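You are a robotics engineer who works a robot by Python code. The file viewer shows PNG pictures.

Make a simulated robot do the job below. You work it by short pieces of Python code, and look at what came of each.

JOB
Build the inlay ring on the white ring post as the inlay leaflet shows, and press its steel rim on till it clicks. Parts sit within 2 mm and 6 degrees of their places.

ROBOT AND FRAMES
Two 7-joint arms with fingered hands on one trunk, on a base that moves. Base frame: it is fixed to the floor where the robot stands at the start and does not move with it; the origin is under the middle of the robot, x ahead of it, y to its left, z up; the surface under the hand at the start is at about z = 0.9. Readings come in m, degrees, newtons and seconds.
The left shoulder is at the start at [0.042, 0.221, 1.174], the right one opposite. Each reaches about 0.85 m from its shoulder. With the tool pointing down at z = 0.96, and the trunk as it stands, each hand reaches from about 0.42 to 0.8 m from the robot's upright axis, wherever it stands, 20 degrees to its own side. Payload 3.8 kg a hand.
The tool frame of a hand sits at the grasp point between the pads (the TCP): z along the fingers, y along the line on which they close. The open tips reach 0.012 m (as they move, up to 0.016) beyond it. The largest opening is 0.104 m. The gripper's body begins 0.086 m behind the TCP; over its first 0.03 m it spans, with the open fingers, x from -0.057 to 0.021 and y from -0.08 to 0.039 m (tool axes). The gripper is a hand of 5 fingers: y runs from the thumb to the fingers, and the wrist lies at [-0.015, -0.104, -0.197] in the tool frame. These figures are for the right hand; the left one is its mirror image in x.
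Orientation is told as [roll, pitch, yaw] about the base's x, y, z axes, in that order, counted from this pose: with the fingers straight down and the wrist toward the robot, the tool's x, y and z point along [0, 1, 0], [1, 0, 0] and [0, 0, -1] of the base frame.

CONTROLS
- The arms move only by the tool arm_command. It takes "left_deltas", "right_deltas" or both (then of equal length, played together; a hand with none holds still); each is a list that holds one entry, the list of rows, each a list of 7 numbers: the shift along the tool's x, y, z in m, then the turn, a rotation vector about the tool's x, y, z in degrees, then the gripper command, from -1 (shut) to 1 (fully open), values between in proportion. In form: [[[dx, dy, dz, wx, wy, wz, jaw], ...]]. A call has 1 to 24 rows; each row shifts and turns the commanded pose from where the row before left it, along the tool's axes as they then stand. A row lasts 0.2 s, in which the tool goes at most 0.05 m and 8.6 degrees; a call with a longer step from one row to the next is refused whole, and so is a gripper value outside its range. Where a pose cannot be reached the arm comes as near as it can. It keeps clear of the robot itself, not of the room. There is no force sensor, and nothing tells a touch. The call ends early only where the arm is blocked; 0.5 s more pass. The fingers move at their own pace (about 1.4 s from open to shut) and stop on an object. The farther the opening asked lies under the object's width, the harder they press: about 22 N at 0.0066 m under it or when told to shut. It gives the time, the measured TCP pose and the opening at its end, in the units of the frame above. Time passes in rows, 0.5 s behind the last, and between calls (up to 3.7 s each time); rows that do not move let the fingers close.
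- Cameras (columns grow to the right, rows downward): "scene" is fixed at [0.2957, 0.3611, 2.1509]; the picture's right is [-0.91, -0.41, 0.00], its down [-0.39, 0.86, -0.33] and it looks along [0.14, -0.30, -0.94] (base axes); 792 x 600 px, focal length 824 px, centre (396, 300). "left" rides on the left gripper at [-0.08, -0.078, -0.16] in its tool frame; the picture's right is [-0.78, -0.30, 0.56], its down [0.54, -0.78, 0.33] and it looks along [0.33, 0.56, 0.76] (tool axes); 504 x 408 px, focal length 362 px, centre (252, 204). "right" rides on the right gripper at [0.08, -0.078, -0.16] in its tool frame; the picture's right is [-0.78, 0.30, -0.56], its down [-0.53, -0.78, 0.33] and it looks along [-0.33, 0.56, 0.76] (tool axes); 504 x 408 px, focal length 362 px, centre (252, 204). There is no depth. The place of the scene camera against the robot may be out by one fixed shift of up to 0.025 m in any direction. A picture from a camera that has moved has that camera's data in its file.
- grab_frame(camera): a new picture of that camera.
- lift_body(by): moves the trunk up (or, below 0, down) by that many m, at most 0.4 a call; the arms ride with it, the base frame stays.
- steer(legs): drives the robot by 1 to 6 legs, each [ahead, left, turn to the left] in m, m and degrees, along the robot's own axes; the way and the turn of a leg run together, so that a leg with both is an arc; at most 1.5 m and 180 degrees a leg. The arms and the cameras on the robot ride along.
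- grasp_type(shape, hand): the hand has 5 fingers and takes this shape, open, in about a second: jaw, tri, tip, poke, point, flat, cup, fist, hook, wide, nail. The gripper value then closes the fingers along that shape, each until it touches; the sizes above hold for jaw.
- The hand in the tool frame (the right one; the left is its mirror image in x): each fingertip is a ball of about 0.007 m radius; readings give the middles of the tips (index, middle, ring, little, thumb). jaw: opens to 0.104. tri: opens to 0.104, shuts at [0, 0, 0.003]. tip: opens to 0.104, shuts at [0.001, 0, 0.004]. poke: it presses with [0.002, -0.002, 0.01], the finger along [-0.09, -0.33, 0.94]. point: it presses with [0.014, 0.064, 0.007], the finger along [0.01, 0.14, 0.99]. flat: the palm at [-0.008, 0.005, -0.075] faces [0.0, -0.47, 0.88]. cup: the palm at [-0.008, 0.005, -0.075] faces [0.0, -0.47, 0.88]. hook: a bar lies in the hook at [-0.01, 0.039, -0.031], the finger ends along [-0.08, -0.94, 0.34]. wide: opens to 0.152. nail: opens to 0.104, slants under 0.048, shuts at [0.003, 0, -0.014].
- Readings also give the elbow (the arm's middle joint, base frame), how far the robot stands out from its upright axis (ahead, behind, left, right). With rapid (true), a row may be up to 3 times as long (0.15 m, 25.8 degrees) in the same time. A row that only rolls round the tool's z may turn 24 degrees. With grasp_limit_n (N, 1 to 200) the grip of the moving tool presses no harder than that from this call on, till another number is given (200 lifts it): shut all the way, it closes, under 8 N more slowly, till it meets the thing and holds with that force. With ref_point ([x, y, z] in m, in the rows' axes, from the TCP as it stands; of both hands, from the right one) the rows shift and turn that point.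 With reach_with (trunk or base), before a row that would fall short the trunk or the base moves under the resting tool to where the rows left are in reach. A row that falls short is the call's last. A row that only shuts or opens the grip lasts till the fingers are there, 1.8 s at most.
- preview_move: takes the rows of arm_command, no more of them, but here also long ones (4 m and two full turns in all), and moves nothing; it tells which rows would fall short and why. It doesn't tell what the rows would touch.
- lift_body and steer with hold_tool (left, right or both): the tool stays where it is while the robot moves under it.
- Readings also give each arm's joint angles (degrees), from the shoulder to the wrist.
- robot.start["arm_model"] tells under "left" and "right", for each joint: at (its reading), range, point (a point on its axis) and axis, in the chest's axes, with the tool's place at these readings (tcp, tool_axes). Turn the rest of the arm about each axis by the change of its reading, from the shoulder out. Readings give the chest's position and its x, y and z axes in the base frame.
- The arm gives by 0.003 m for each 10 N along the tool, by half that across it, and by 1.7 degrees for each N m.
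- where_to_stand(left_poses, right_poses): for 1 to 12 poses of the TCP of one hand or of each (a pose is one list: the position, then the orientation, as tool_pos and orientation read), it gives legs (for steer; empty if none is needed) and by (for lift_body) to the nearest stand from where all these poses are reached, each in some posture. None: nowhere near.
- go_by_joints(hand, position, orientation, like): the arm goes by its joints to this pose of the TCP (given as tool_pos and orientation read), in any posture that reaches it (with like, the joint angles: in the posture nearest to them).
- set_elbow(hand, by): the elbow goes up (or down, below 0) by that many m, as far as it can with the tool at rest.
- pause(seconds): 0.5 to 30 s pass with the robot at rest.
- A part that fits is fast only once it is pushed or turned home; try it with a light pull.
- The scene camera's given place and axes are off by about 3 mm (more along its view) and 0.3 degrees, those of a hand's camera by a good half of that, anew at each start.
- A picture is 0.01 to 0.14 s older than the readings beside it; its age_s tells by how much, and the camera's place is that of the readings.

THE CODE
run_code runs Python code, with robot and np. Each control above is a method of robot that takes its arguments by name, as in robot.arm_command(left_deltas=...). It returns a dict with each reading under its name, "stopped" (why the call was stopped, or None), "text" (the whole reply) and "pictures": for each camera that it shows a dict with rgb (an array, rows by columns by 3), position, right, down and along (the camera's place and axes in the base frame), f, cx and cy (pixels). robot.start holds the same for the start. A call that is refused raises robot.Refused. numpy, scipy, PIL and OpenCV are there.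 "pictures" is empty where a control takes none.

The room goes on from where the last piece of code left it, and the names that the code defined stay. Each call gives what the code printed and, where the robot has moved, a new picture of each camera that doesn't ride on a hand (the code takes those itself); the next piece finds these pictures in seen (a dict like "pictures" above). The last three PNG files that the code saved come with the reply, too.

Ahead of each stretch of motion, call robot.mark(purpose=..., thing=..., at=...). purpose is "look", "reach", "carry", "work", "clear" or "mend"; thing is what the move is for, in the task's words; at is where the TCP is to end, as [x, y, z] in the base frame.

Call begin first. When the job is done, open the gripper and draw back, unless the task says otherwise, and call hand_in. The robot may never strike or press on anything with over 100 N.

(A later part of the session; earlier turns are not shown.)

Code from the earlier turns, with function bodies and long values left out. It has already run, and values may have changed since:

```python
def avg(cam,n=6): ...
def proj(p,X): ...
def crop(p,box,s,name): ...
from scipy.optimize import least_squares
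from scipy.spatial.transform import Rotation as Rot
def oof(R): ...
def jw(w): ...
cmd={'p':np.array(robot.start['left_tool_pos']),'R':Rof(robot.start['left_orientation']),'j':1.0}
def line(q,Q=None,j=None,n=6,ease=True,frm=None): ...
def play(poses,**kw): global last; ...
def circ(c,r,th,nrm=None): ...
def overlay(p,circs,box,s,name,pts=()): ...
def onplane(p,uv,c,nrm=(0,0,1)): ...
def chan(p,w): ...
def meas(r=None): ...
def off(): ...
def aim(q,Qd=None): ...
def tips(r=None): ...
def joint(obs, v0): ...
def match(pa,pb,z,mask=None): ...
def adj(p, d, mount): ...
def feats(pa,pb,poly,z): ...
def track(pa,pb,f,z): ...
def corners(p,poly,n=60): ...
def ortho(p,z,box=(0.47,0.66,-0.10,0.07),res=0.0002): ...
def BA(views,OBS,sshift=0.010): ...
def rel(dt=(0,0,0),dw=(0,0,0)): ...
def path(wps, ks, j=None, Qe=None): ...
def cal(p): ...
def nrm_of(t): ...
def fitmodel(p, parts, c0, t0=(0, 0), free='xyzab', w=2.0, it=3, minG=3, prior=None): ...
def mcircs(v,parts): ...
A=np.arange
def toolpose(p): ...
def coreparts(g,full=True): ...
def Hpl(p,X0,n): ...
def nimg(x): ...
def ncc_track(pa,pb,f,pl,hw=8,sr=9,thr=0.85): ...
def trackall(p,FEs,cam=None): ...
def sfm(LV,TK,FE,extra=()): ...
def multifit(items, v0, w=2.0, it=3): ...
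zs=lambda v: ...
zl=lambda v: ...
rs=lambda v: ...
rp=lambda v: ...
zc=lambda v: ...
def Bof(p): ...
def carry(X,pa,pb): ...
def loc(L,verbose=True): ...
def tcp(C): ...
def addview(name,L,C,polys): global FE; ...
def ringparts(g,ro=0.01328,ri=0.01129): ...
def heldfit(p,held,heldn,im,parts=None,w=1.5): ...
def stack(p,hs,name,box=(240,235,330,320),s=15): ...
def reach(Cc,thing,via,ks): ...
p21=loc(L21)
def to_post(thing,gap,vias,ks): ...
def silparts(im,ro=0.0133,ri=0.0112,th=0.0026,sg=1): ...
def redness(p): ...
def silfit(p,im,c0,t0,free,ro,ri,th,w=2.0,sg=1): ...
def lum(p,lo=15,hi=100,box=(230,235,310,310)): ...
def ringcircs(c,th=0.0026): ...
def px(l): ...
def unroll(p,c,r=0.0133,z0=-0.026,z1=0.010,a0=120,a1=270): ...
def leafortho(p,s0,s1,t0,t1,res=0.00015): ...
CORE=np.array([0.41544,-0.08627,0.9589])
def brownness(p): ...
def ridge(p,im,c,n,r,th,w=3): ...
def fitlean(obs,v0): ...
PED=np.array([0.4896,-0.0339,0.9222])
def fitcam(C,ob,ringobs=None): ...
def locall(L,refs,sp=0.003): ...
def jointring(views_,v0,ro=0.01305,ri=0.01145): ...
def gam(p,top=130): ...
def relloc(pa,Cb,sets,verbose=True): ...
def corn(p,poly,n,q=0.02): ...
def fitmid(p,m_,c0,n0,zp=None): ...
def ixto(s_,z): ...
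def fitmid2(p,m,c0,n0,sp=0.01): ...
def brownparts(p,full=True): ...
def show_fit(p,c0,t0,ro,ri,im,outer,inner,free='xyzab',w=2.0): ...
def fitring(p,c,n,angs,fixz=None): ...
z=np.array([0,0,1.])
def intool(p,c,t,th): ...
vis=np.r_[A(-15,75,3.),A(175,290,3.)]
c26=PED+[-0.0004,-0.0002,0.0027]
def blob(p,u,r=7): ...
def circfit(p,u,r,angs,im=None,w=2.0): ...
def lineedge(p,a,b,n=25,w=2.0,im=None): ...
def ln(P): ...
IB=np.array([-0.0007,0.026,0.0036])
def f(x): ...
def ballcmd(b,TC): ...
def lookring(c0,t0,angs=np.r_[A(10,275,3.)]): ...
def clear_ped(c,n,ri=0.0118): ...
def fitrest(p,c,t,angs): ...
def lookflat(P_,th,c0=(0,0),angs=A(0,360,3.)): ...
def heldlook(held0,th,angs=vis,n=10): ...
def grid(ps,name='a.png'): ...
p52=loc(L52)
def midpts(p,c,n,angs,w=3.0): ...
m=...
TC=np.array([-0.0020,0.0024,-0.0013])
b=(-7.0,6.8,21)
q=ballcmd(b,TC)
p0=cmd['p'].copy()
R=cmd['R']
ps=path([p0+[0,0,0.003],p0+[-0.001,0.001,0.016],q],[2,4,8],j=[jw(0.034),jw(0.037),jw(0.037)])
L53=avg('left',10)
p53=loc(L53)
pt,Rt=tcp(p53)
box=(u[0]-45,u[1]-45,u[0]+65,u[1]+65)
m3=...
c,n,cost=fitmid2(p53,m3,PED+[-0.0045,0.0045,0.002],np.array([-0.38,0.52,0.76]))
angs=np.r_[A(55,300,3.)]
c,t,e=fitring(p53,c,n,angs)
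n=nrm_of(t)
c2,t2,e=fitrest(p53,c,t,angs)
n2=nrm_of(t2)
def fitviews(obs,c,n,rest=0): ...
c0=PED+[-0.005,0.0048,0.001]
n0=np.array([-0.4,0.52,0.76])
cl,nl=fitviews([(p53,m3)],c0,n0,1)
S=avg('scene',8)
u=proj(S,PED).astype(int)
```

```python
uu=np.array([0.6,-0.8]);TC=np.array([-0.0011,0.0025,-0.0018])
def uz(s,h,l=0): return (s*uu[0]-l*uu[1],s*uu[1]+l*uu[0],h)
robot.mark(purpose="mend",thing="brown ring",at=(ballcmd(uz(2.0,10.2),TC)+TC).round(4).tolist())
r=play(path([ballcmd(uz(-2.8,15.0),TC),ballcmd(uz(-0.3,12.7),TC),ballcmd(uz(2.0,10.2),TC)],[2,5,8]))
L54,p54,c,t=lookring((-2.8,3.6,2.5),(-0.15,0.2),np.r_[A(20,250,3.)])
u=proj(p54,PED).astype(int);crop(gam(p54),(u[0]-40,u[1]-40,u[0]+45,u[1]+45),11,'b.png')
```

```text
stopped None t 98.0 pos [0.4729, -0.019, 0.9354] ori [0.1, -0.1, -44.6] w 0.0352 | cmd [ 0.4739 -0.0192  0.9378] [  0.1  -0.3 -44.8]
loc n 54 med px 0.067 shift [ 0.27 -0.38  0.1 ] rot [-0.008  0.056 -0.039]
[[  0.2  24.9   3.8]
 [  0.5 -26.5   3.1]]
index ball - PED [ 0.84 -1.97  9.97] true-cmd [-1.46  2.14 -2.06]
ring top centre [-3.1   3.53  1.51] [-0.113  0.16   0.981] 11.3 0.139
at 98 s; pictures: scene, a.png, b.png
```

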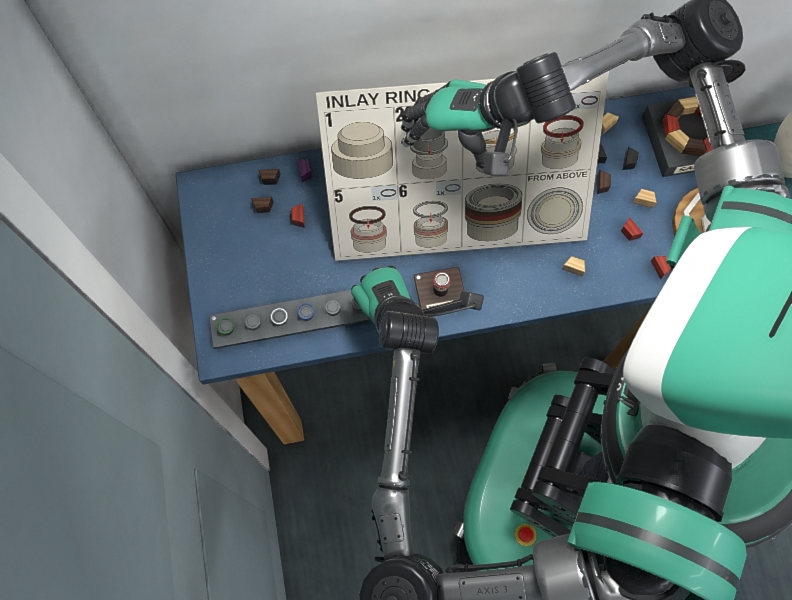

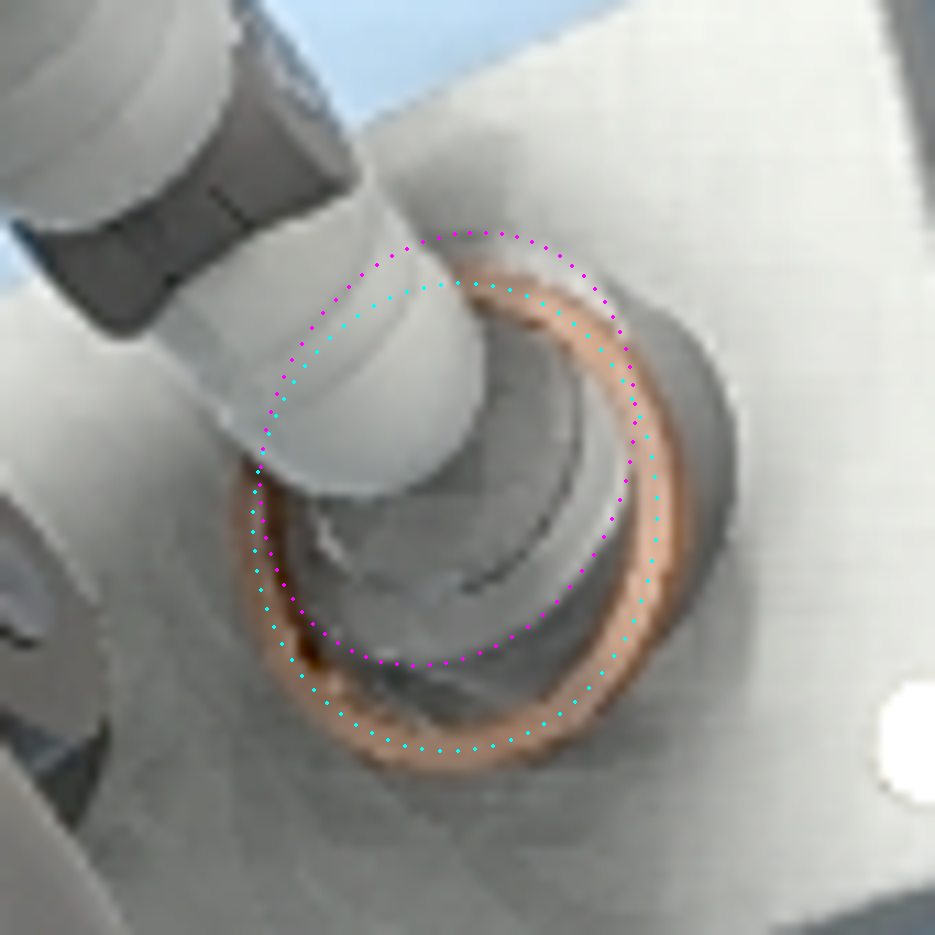

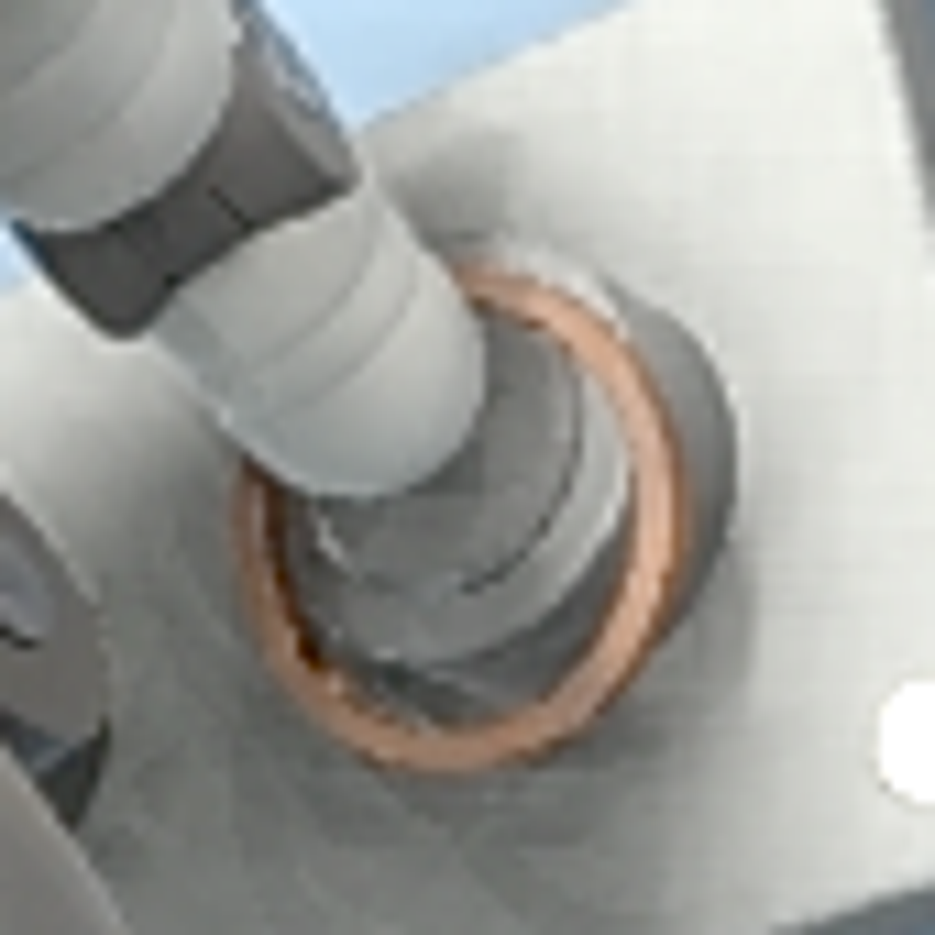

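```python
r=play(line(rel(dw=(0.0044*0.67,-0.0044*0.74,-0.0003)),n=7))
L55,p55,c,t=lookring((-0.8,0.4,2.6),(0,0),np.r_[A(20,250,3.)])
u=proj(p55,PED).astype(int);overlay(gam(p55),[(c26,0.01227)],(u[0]-40,u[1]-40,u[0]+45,u[1]+45),11,'b.png')
```

```text
stopped None t 99.8 pos [0.476, -0.0208, 0.9345] ori [0.1, 0.0, -44.6] w 0.0365 | cmd [ 0.4769 -0.0225  0.9375] [  0.1  -0.3 -44.8]
loc n 52 med px 0.064 shift [0.87 1.1  0.27] rot [-0.018  0.006 -0.105]
[[ -0.2  26.1   4. ]
 [  0.5 -26.5   3.1]]
index ball - PED [ 4.16 -4.71  9.47] true-cmd [-1.08  2.65 -2.26]
ring top centre [-0.96  1.09  0.88] [ 0.007 -0.029  1.   ] 1.7 0.129
at 100 s; pictures: scene, a.png, b.png
```

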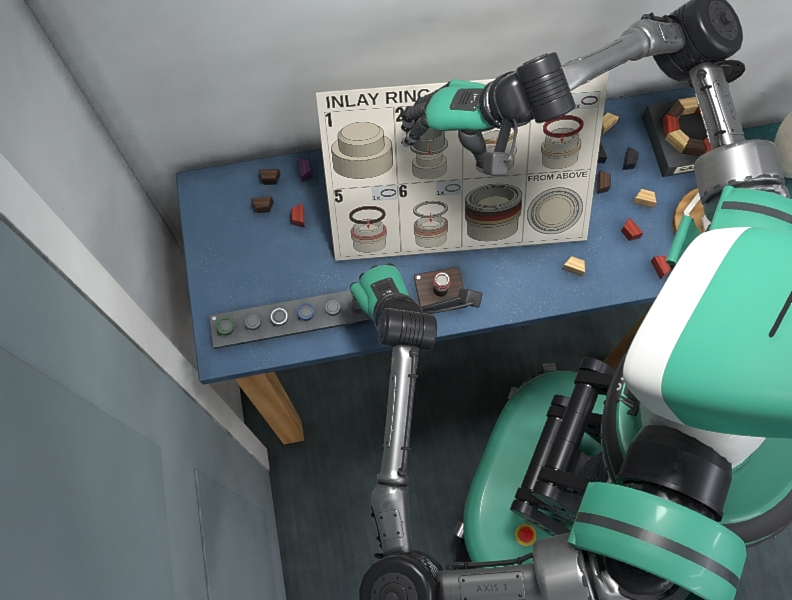

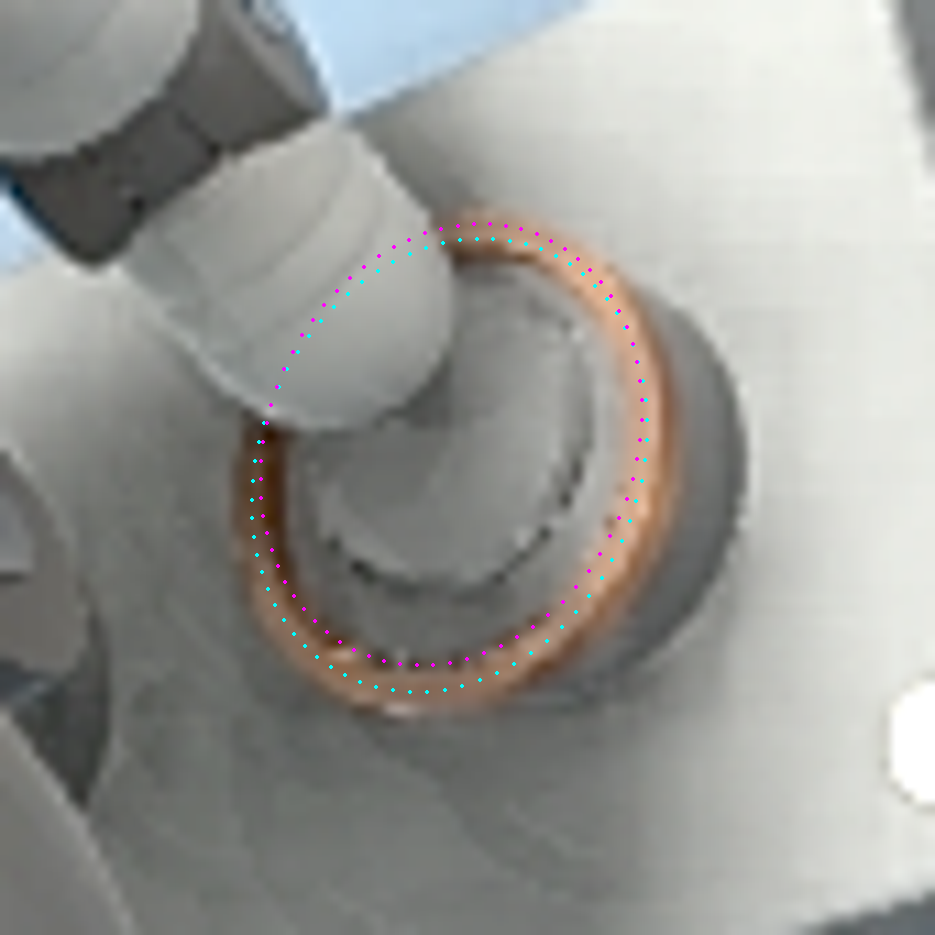

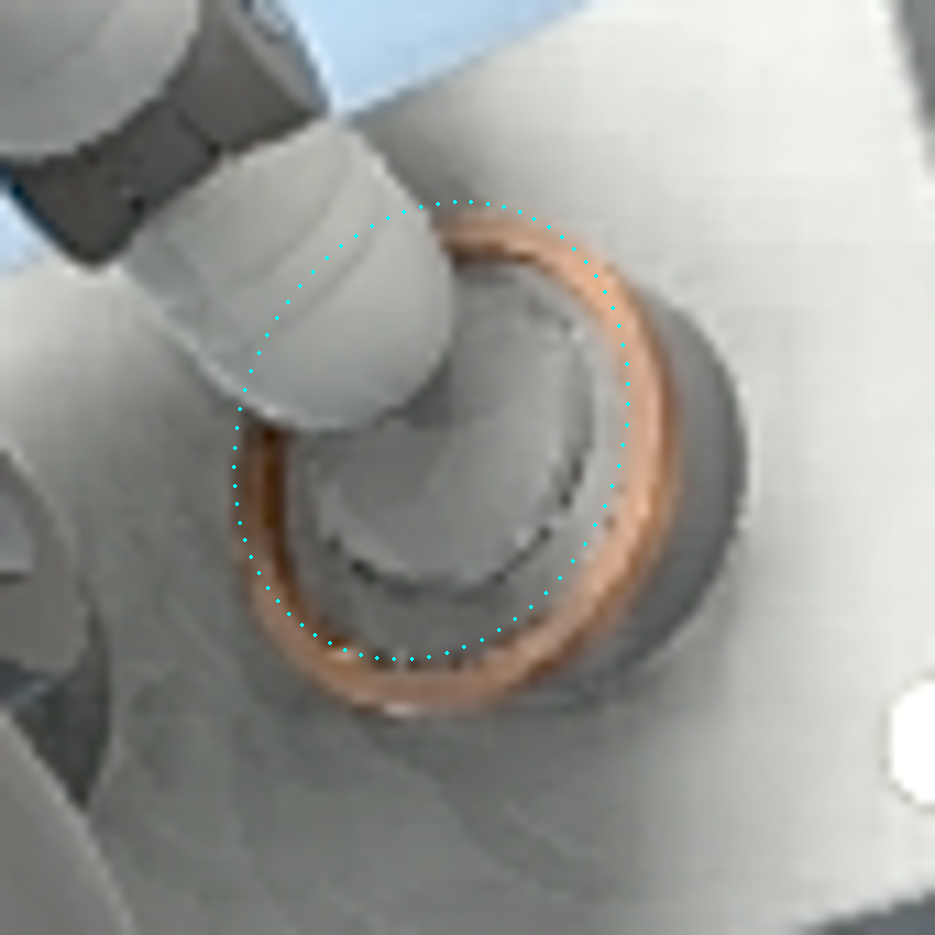

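```python
r=play(line(rel(dw=(0.0013*0.8,-0.0013*0.6,0)),n=3))
L56,p56,c,t=lookring((-1.0,0.4,2.6),(0,0),np.r_[A(20,250,3.)])
c,t,e=fitring(p56,c,z,np.r_[A(20,250,3.)],PED[2]+0.0027);print(((c-c26)*1000).round(2),np.degrees(t).round(1))
u=proj(p56,PED).astype(int);overlay(gam(p56),[(c26,0.01227)],(u[0]-40,u[1]-40,u[0]+45,u[1]+45),11,'a.png')
```

```text
stopped None t 101.0 pos [0.4767, -0.0212, 0.9347] ori [0.1, 0.0, -44.7] w 0.0367 | cmd [ 0.4779 -0.0233  0.9375] [  0.1  -0.3 -44.8]
loc n 55 med px 0.066 shift [ 0.45  0.43 -0.31] rot [-0.044 -0.03  -0.012]
[[ -0.2  26.1   4. ]
 [  0.5 -26.5   3.1]]
index ball - PED [ 5.33 -5.53  9.61] true-cmd [-0.94  2.62 -2.06]
ring top centre [-0.71 -0.05  2.16] [ 0.02  -0.013  1.   ] 1.4 0.119
[-0.66  0.15 -0.  ] [ 1.2 -0.3]
at 101 s; pictures: scene, a.png
```

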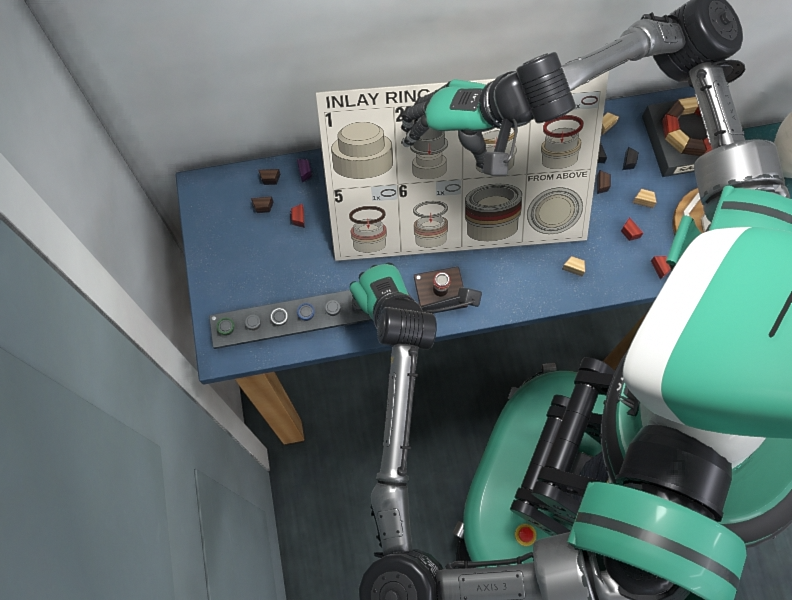

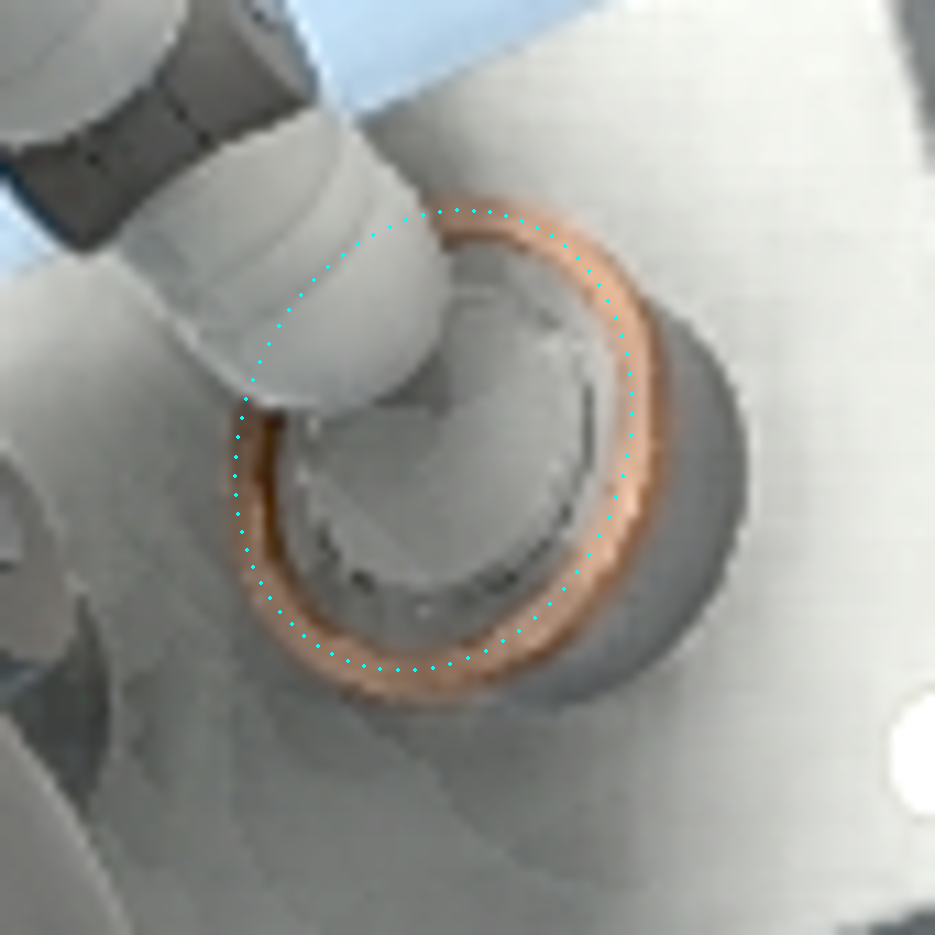

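```python
Q2=cmd['R']@Rot.from_rotvec(np.radians([-2,0,0])).as_matrix()
pt,Rt=tcp(p56);Rt2=Rt@Rot.from_rotvec(np.radians([-2,0,0])).as_matrix()
T=c26-0.00036*Rt[:,0];WANT=np.array([-0.0010,0.0,0.0024])
g_=T-Rt2@WANT;TC=np.array([-0.0011,0.0026,-0.0021]);q=g_-TC;p0=cmd['p'].copy();print(g_,oof(Q2))
robot.mark(purpose="reach",thing="brown ring",at=g_.round(4).tolist())
r=play(path([p0+[-0.0004,0.0004,0.006],q+[-0.001,0.001,0.012],q+[0,0,0.002],q],[2,5,8,9],Qe=Q2))
def lookflat(P_,th,c0=(0,0),angs=A(0,360,3.),ref=None):
    L=avg('left',10);p=loc(L);pt,Rt=tcp(p);t,_=tips();print(t*1000,'true-cmd',((pt-cmd['p'])*1000).round(2))
    c,t,e=fitring(p,P_+[c0[0],c0[1],th],z,angs,P_[2]+th-0.0002)
    print(((c-P_)*1000).round(2),np.degrees(t).round(1),round(e,3),'TOP in tool',(Rt.T@(c-pt)*1000).round(2))
    if ref is not None: print('pedestal centre in tool',(Rt.T@(ref-pt)*1000).round(2))
    u=proj(p,P_).astype(int);overlay(gam(p),[(c,0.01227,nrm_of(t))],(u[0]-40,u[1]-45,u[0]+45,u[1]+45),10,'a.png')
    return L,p,c,t
L57,p57,c,t=lookflat(PED,0.0029,(-0.001,0),ref=c26)
```

```text
[ 0.48958968 -0.03358782  0.92729911] [  0.09885335  -2.29999427 -44.80257502]
stopped None t 103.4 pos [0.49, -0.0344, 0.9267] ori [0.3, -2.1, -44.8] w 0.0367 | cmd [ 0.4907 -0.0362  0.9294] [  0.1  -2.3 -44.8]
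loc n 53 med px 0.086 shift [ 1.16  0.63 -1.37] rot [-0.115  0.028 -0.006]
[[ -0.2  26.1   4. ]
 [  0.5 -26.5   3.1]] true-cmd [-0.93  2.73 -1.64]
[-0.92 -0.08  2.7 ] [ 0.3 -0.4] 0.142 TOP in tool [-1.14 -0.49  2.84]
pedestal centre in tool [-0.86 -0.04  2.86]
at 103 s; pictures: scene, a.png
```

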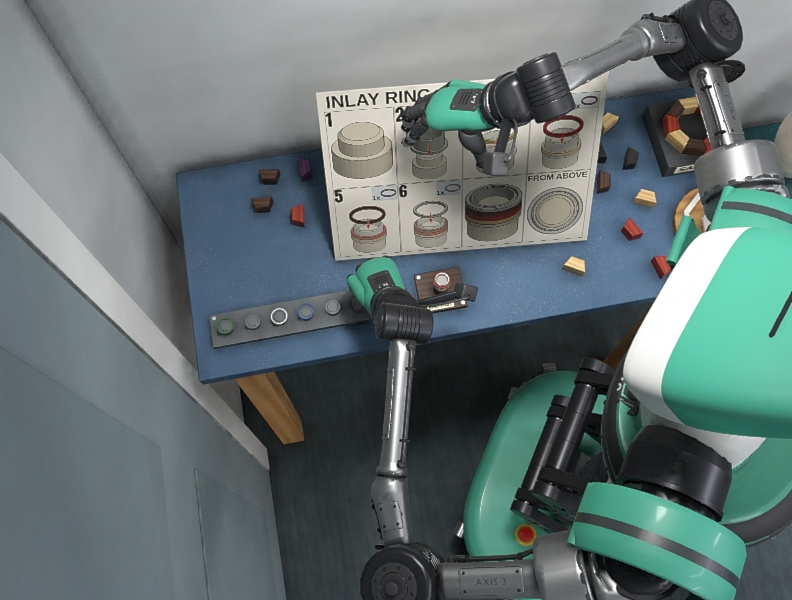

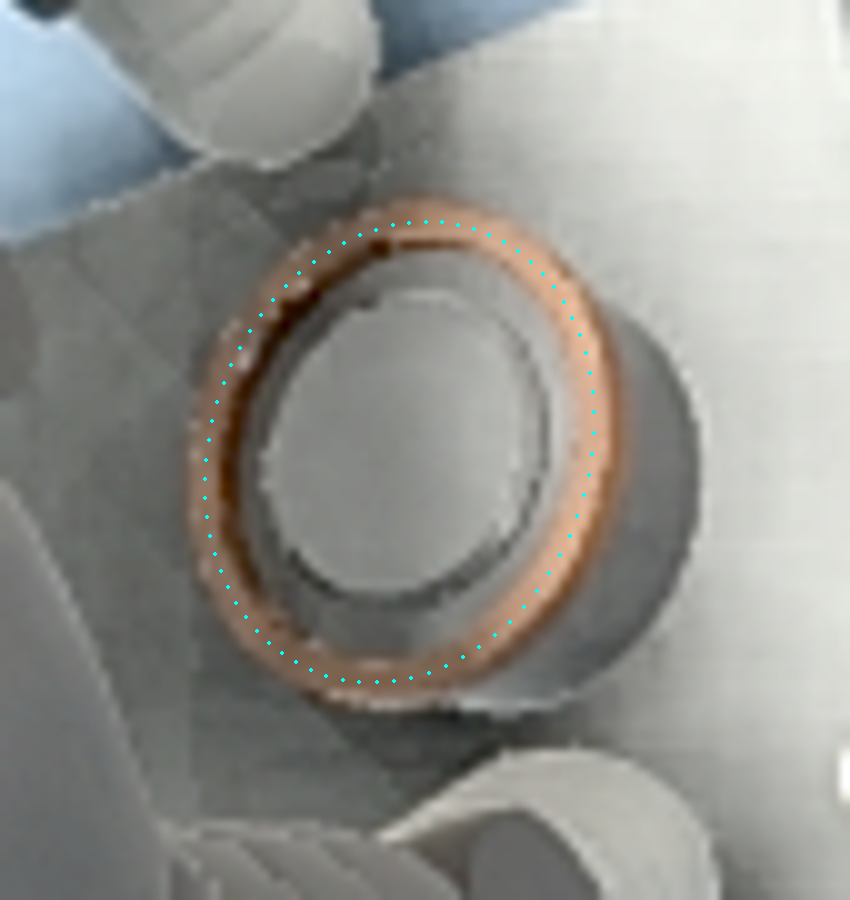

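```python
q=rel(dw=(0,0,-0.0004));R=cmd['R']
r=play([(q,R,jw(0.037)),(q,R,jw(0.0325)),(q,R,jw(0.0285)),(q,R,jw(0.0245))],grasp_limit_n=2.5)
L58,p58,c,t=lookflat(PED,0.0029,(-0.001,0),vis,ref=c26)
grid([p57,p58,p21],'b.png')
```

```text
stopped None t 105.5 pos [0.4896, -0.0351, 0.9263] ori [0.2, -2.1, -44.8] w 0.0276 | cmd [ 0.4907 -0.0362  0.929 ] [  0.1  -2.3 -44.8]
loc n 55 med px 0.064 shift [ 0.94 -0.31 -1.03] rot [-0.023 -0.005  0.012]
[[  0.7  19.5   3.1]
 [  0.6 -19.1   3.1]] true-cmd [-1.3   2.37 -2.  ]
[ 0.13 -0.82  2.7 ] [-0.6  0.2] 0.108 TOP in tool [-0.4   0.8   2.13]
pedestal centre in tool [-0.34 -0.02  2.1 ]
at 105 s; pictures: scene, a.png, b.png
```

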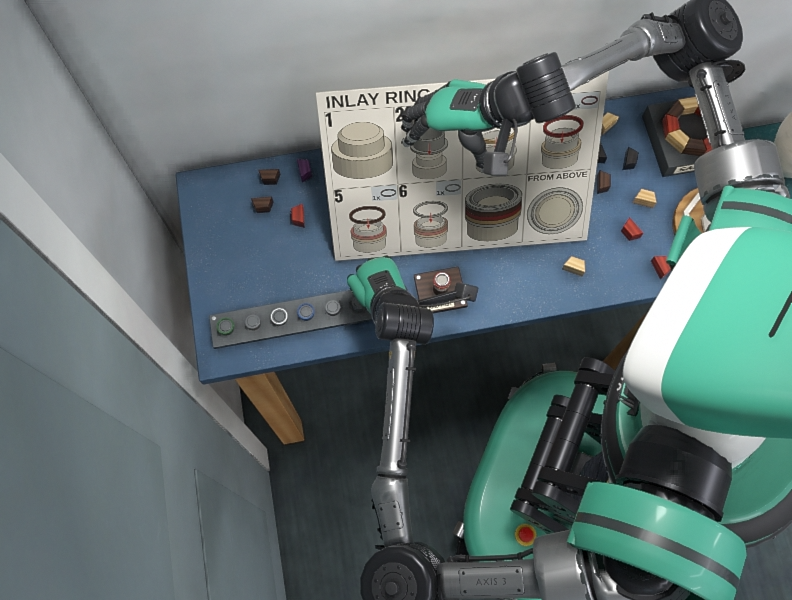

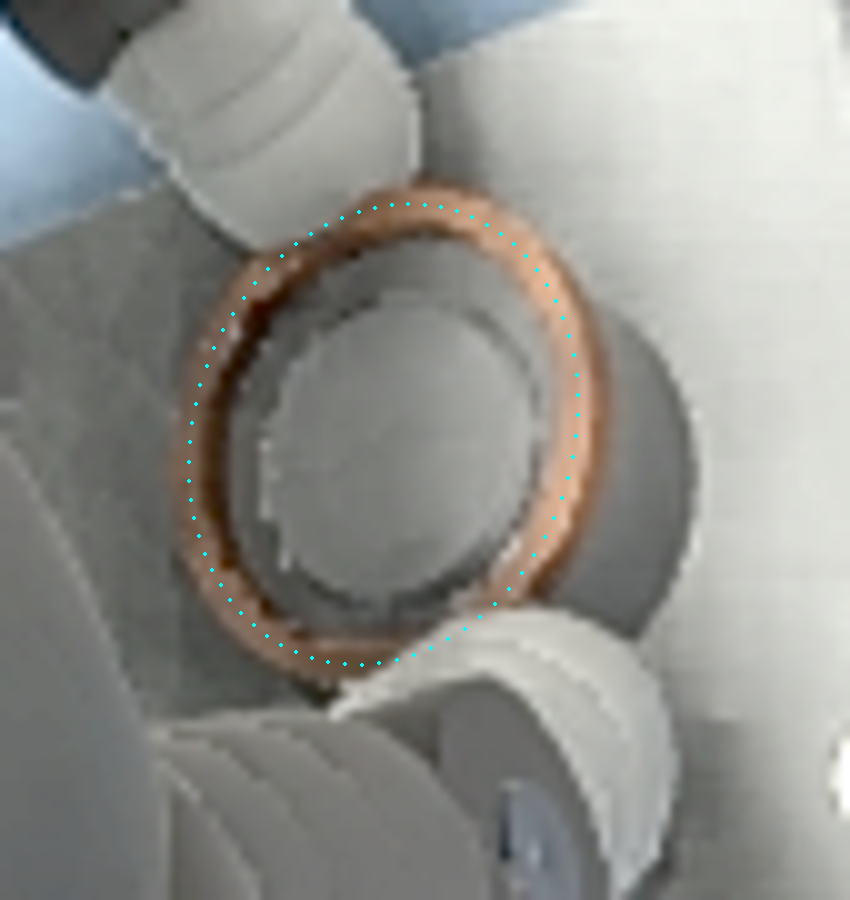

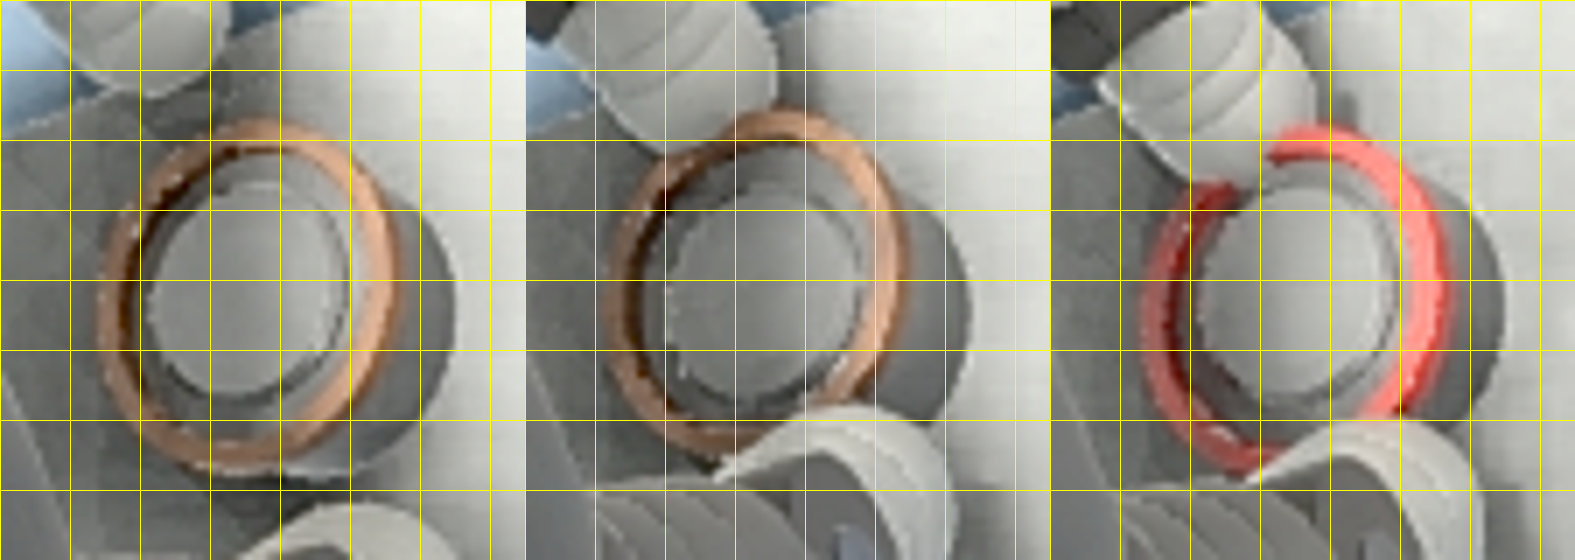

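```python
robot.mark(purpose="carry",thing="brown ring",at=[0.4155,-0.0863,0.959])
r=play(line(rel(dw=(0,0,0.0035)),n=4))
hb=np.array([-0.0004,0.0008,0.0021])
L59,p59,c,t=heldlook(hb,0.0029)
grid([p58,p59])
```

```text
stopped None t 106.4 pos [0.4898, -0.0346, 0.9297] ori [0.3, -2.1, -44.8] w 0.0255 | cmd [ 0.4907 -0.0362  0.9325] [  0.1  -2.3 -44.8]
loc n 55 med px 0.055 shift [ 0.07  0.62 -0.15] rot [-0.055  0.004  0.024]
[[  0.7  18.9   3.5]
 [  0.6 -19.1   3.1]] true-cmd [-0.8   2.41 -2.76] tcp [ 0.48989 -0.03378  0.92974]
False [ 0.49017 -0.03462  0.9273 ] [ 1.  -0.5] 0.201 ('mid in tool', array([-0.42,  0.62,  3.91]), 'tilt x,y', array([0.5, 3.1]))
True [ 0.48989 -0.03459  0.92767] [ 1.2 -0.4] 0.198 ('mid in tool', array([-0.6 ,  0.41,  3.54]), 'tilt x,y', array([0.7, 3.2]))
at 106 s; pictures: scene, a.png
```

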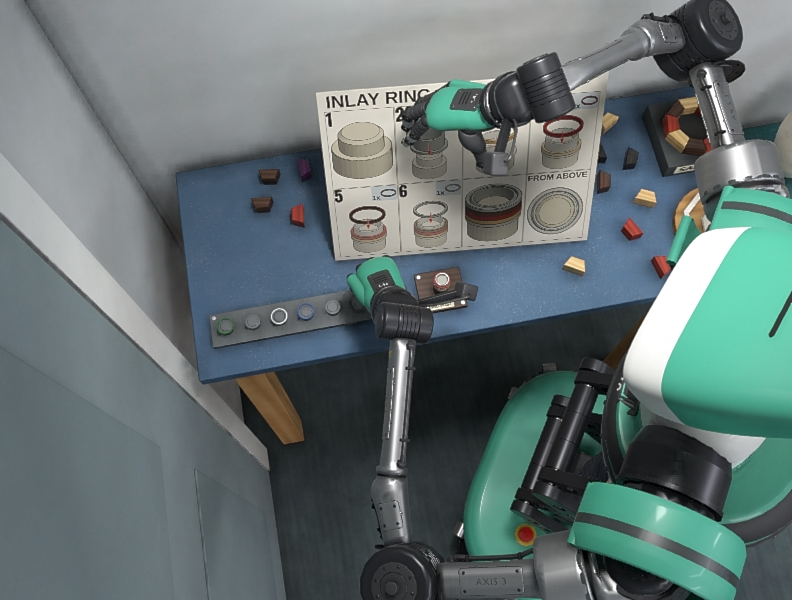

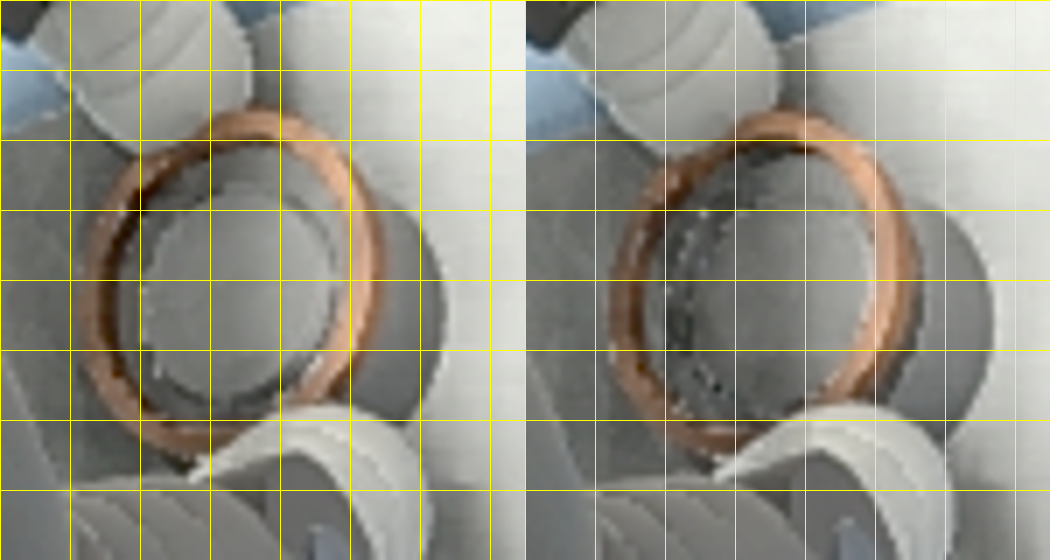

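```python
pt,Rt=tcp(p59);held=np.array([-0.0005,0.00055,0.0022]);TH=0.0029;TCp=np.array([-0.0006,0.0022,-0.0015])
r=to_post("brown ring",0.0032,[np.array([0.464,-0.055,0.976])],[2,6,10,12])
L60,p60,c,t=heldlook(held,0.0029)
pt,Rt=tcp(p60);print('pred offset from core',((pt+Rt@held-CORE)*1000).round(2))
grid([p59,p60],'b.png')
overlay(gam(p60),[(pt+Rt@held,0.01227),(CORE,0.01044),(CORE,0.0094)],(225,228,320,323),10,'a.png')
```

```text
stopped None t 109.3 pos [0.415, -0.0869, 0.9671] ori [0.2, -2.1, -44.8] w 0.0255 | cmd [ 0.4159 -0.0877  0.9687] [  0.1  -2.3 -44.8]
loc n 145 med px 0.048 shift [ 0.51 -0.3   0.27] rot [-0.025 -0.086  0.032]
[[  0.7  18.9   3.5]
 [  0.6 -19.1   3.1]] true-cmd [-0.61  2.35 -1.33] tcp [ 0.41533 -0.08533  0.96735]
False [ 0.41656 -0.08615  0.96293] [ 0.3 -0.7] 0.435 ('mid in tool', array([0.28, 1.22, 5.92]), 'tilt x,y', array([-0.2,  2.8]))
True [ 0.4149  -0.08596  0.96517] [1.4 0.7] 0.403 ('mid in tool', array([-0.8 , -0.01,  3.63]), 'tilt x,y', array([1.6, 2.6]))
pred offset from core [-0.01  0.15  6.27]
at 109 s; pictures: scene, b.png, a.png
```

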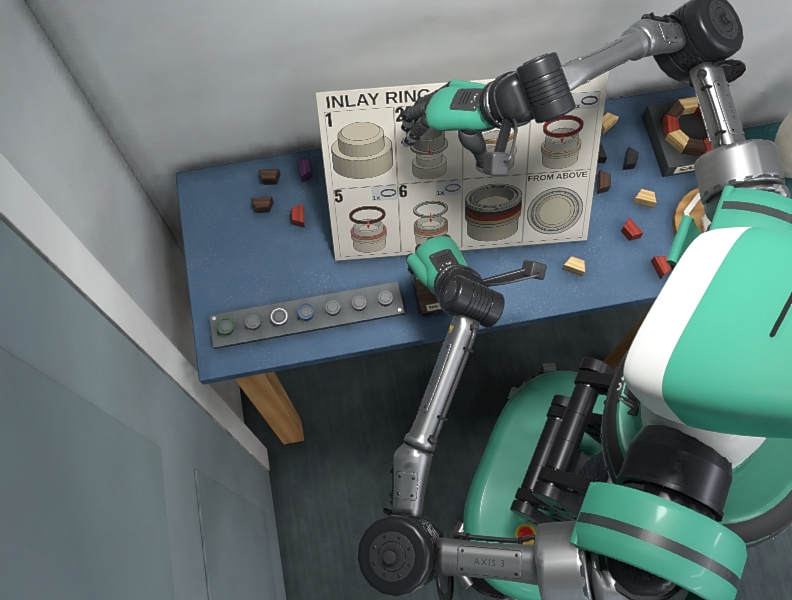

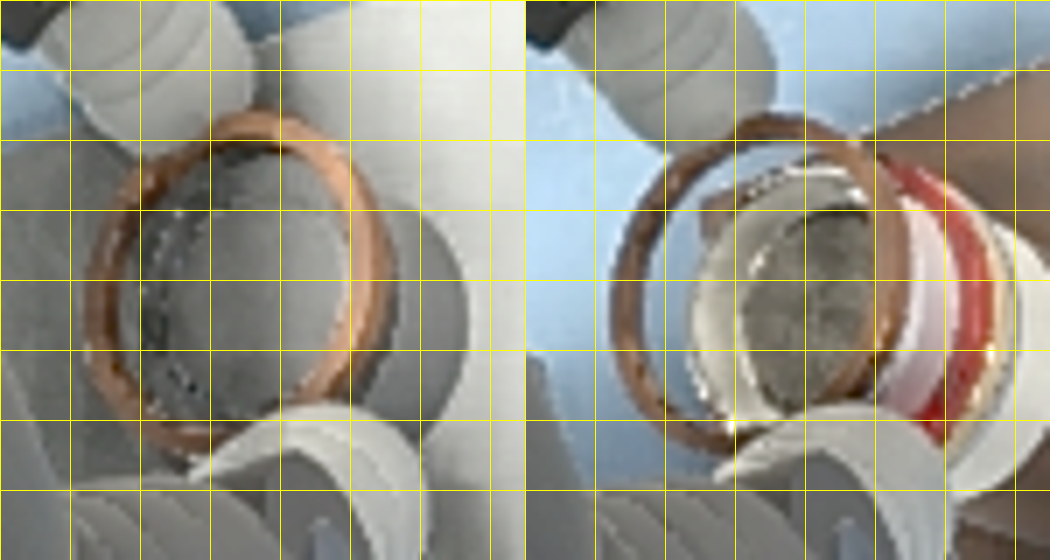

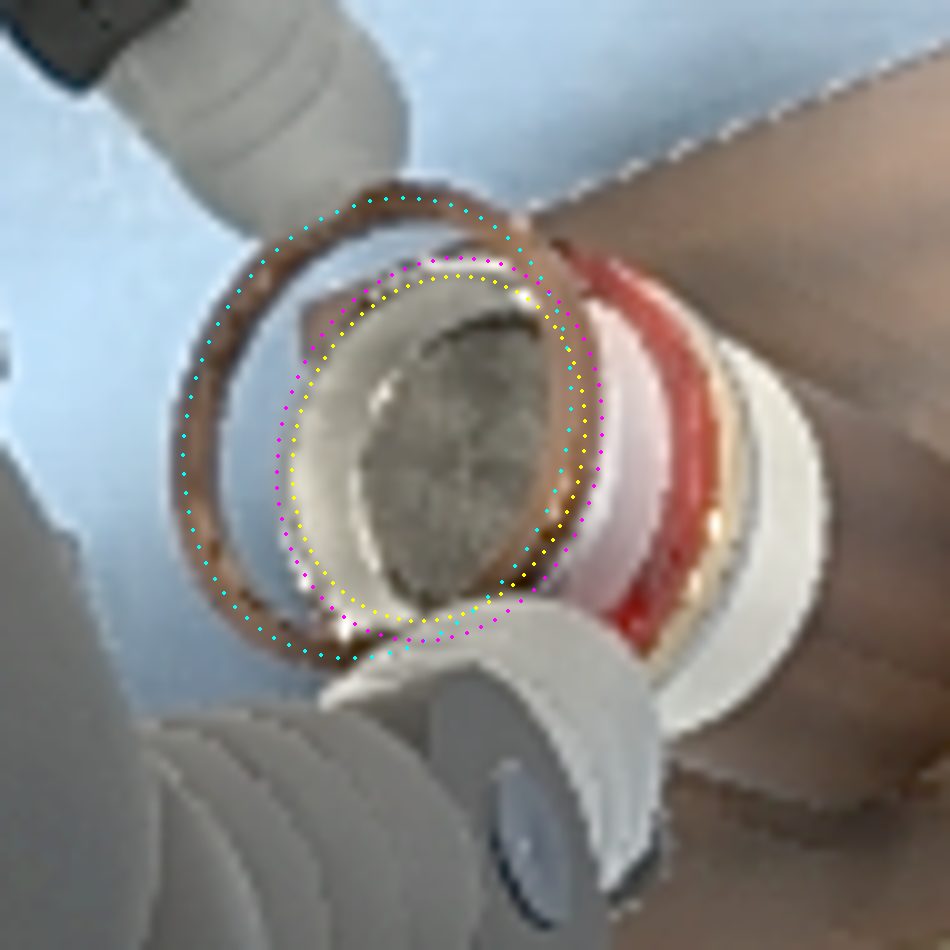

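```python
r=play(line(rel(dw=(0.0001,-0.0003,-0.0026)),n=2))
L61=avg('left',10);p61=loc(L61);pt,Rt=tcp(p61)
print('pred offset from core',((pt+Rt@held-CORE)*1000).round(2),'true-cmd',((pt-cmd['p'])*1000).round(2))
overlay(gam(p61),[(pt+Rt@held,0.01308),(pt+Rt@held,0.01146),(CORE,0.01044),(CORE,0.0094)],(235,238,305,308),13,'a.png')
crop(gam(p61),(235,238,305,308),13,'b.png')
```

```text
stopped None t 110.0 pos [0.4142, -0.0876, 0.9641] ori [0.2, -2.0, -44.8] w 0.0255 | cmd [ 0.416  -0.088   0.9661] [  0.1  -2.3 -44.8]
loc n 147 med px 0.045 shift [ 1.48 -0.59 -1.21] rot [-0.005  0.046 -0.066]
pred offset from core [ 0.18 -0.22  3.34] true-cmd [-0.52  2.28 -1.66]
at 110 s; pictures: scene, a.png, b.png
```

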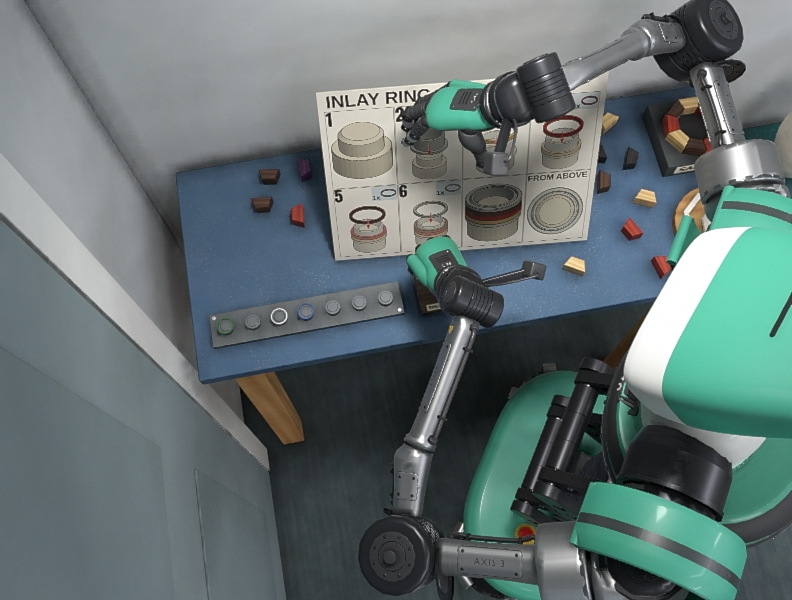

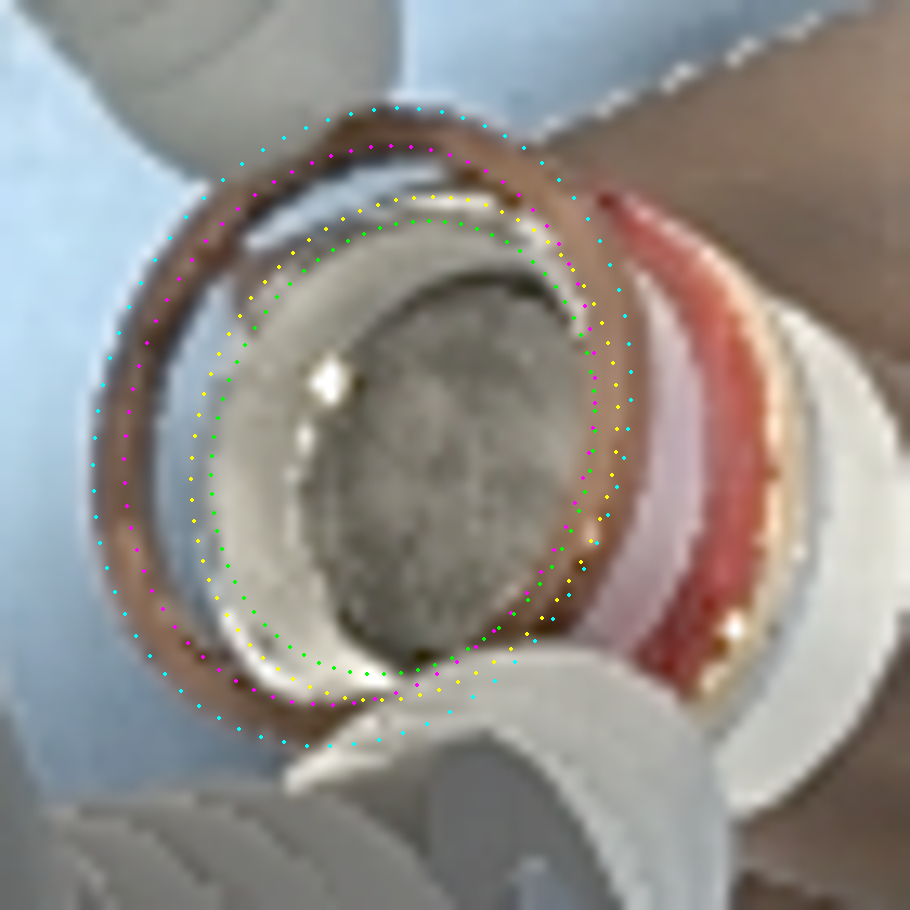

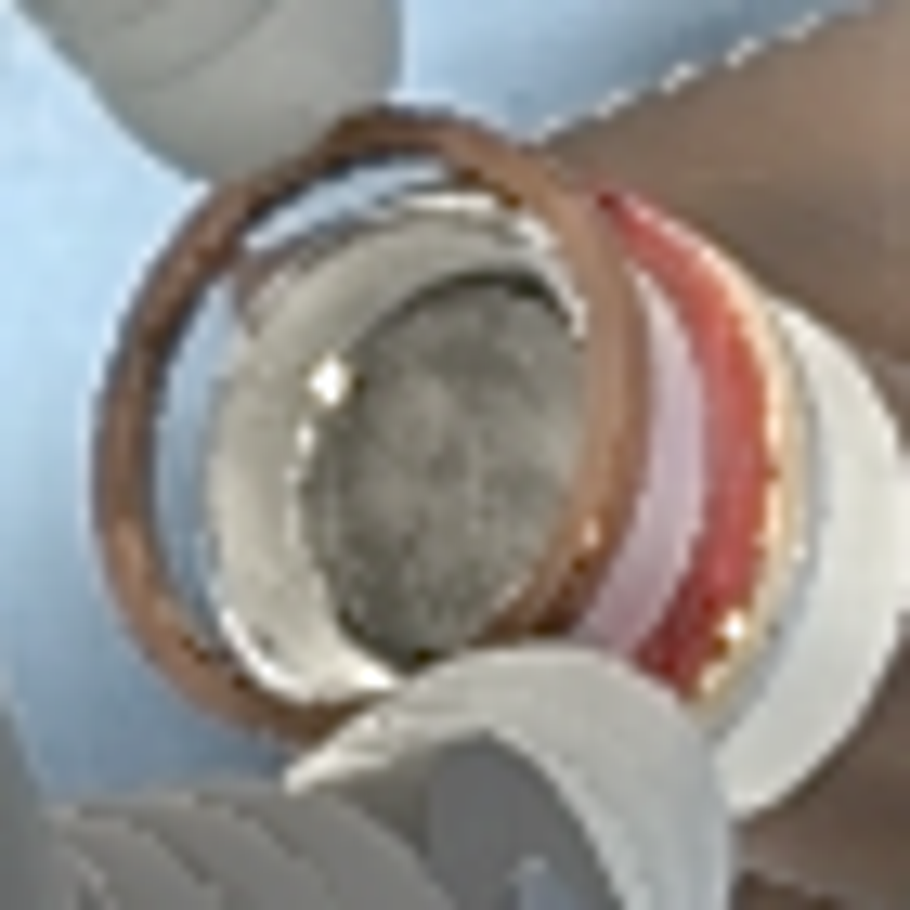

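```python
r=play(line(rel(dw=(-0.0001,0.0,-0.0032)),n=4))
L62=avg('left',10);p62=loc(L62);pt,Rt=tcp(p62)
print('pred offset from core',((pt+Rt@held-CORE)*1000).round(2),'true-cmd',((pt-cmd['p'])*1000).round(2))
overlay(gam(p62),[(pt+Rt@held,0.01308),(pt+Rt@held,0.01146),(CORE,0.01044),(CORE,0.0094)],(235,238,305,308),13,'a.png')
crop(gam(p62),(235,238,305,308),13,'b.png')
```

```text
stopped None t 111.3 pos [0.4154, -0.0867, 0.9596] ori [0.2, -2.0, -44.8] w 0.0255 | cmd [ 0.4159 -0.088   0.9629] [  0.1  -2.3 -44.8]
loc n 144 med px 0.038 shift [-0.3  -0.74 -0.48] rot [ 0.011  0.033 -0.1  ]
pred offset from core [ 0.02 -0.11 -0.17] true-cmd [-0.58  2.39 -1.97]
at 111 s; pictures: scene, a.png, b.png
```

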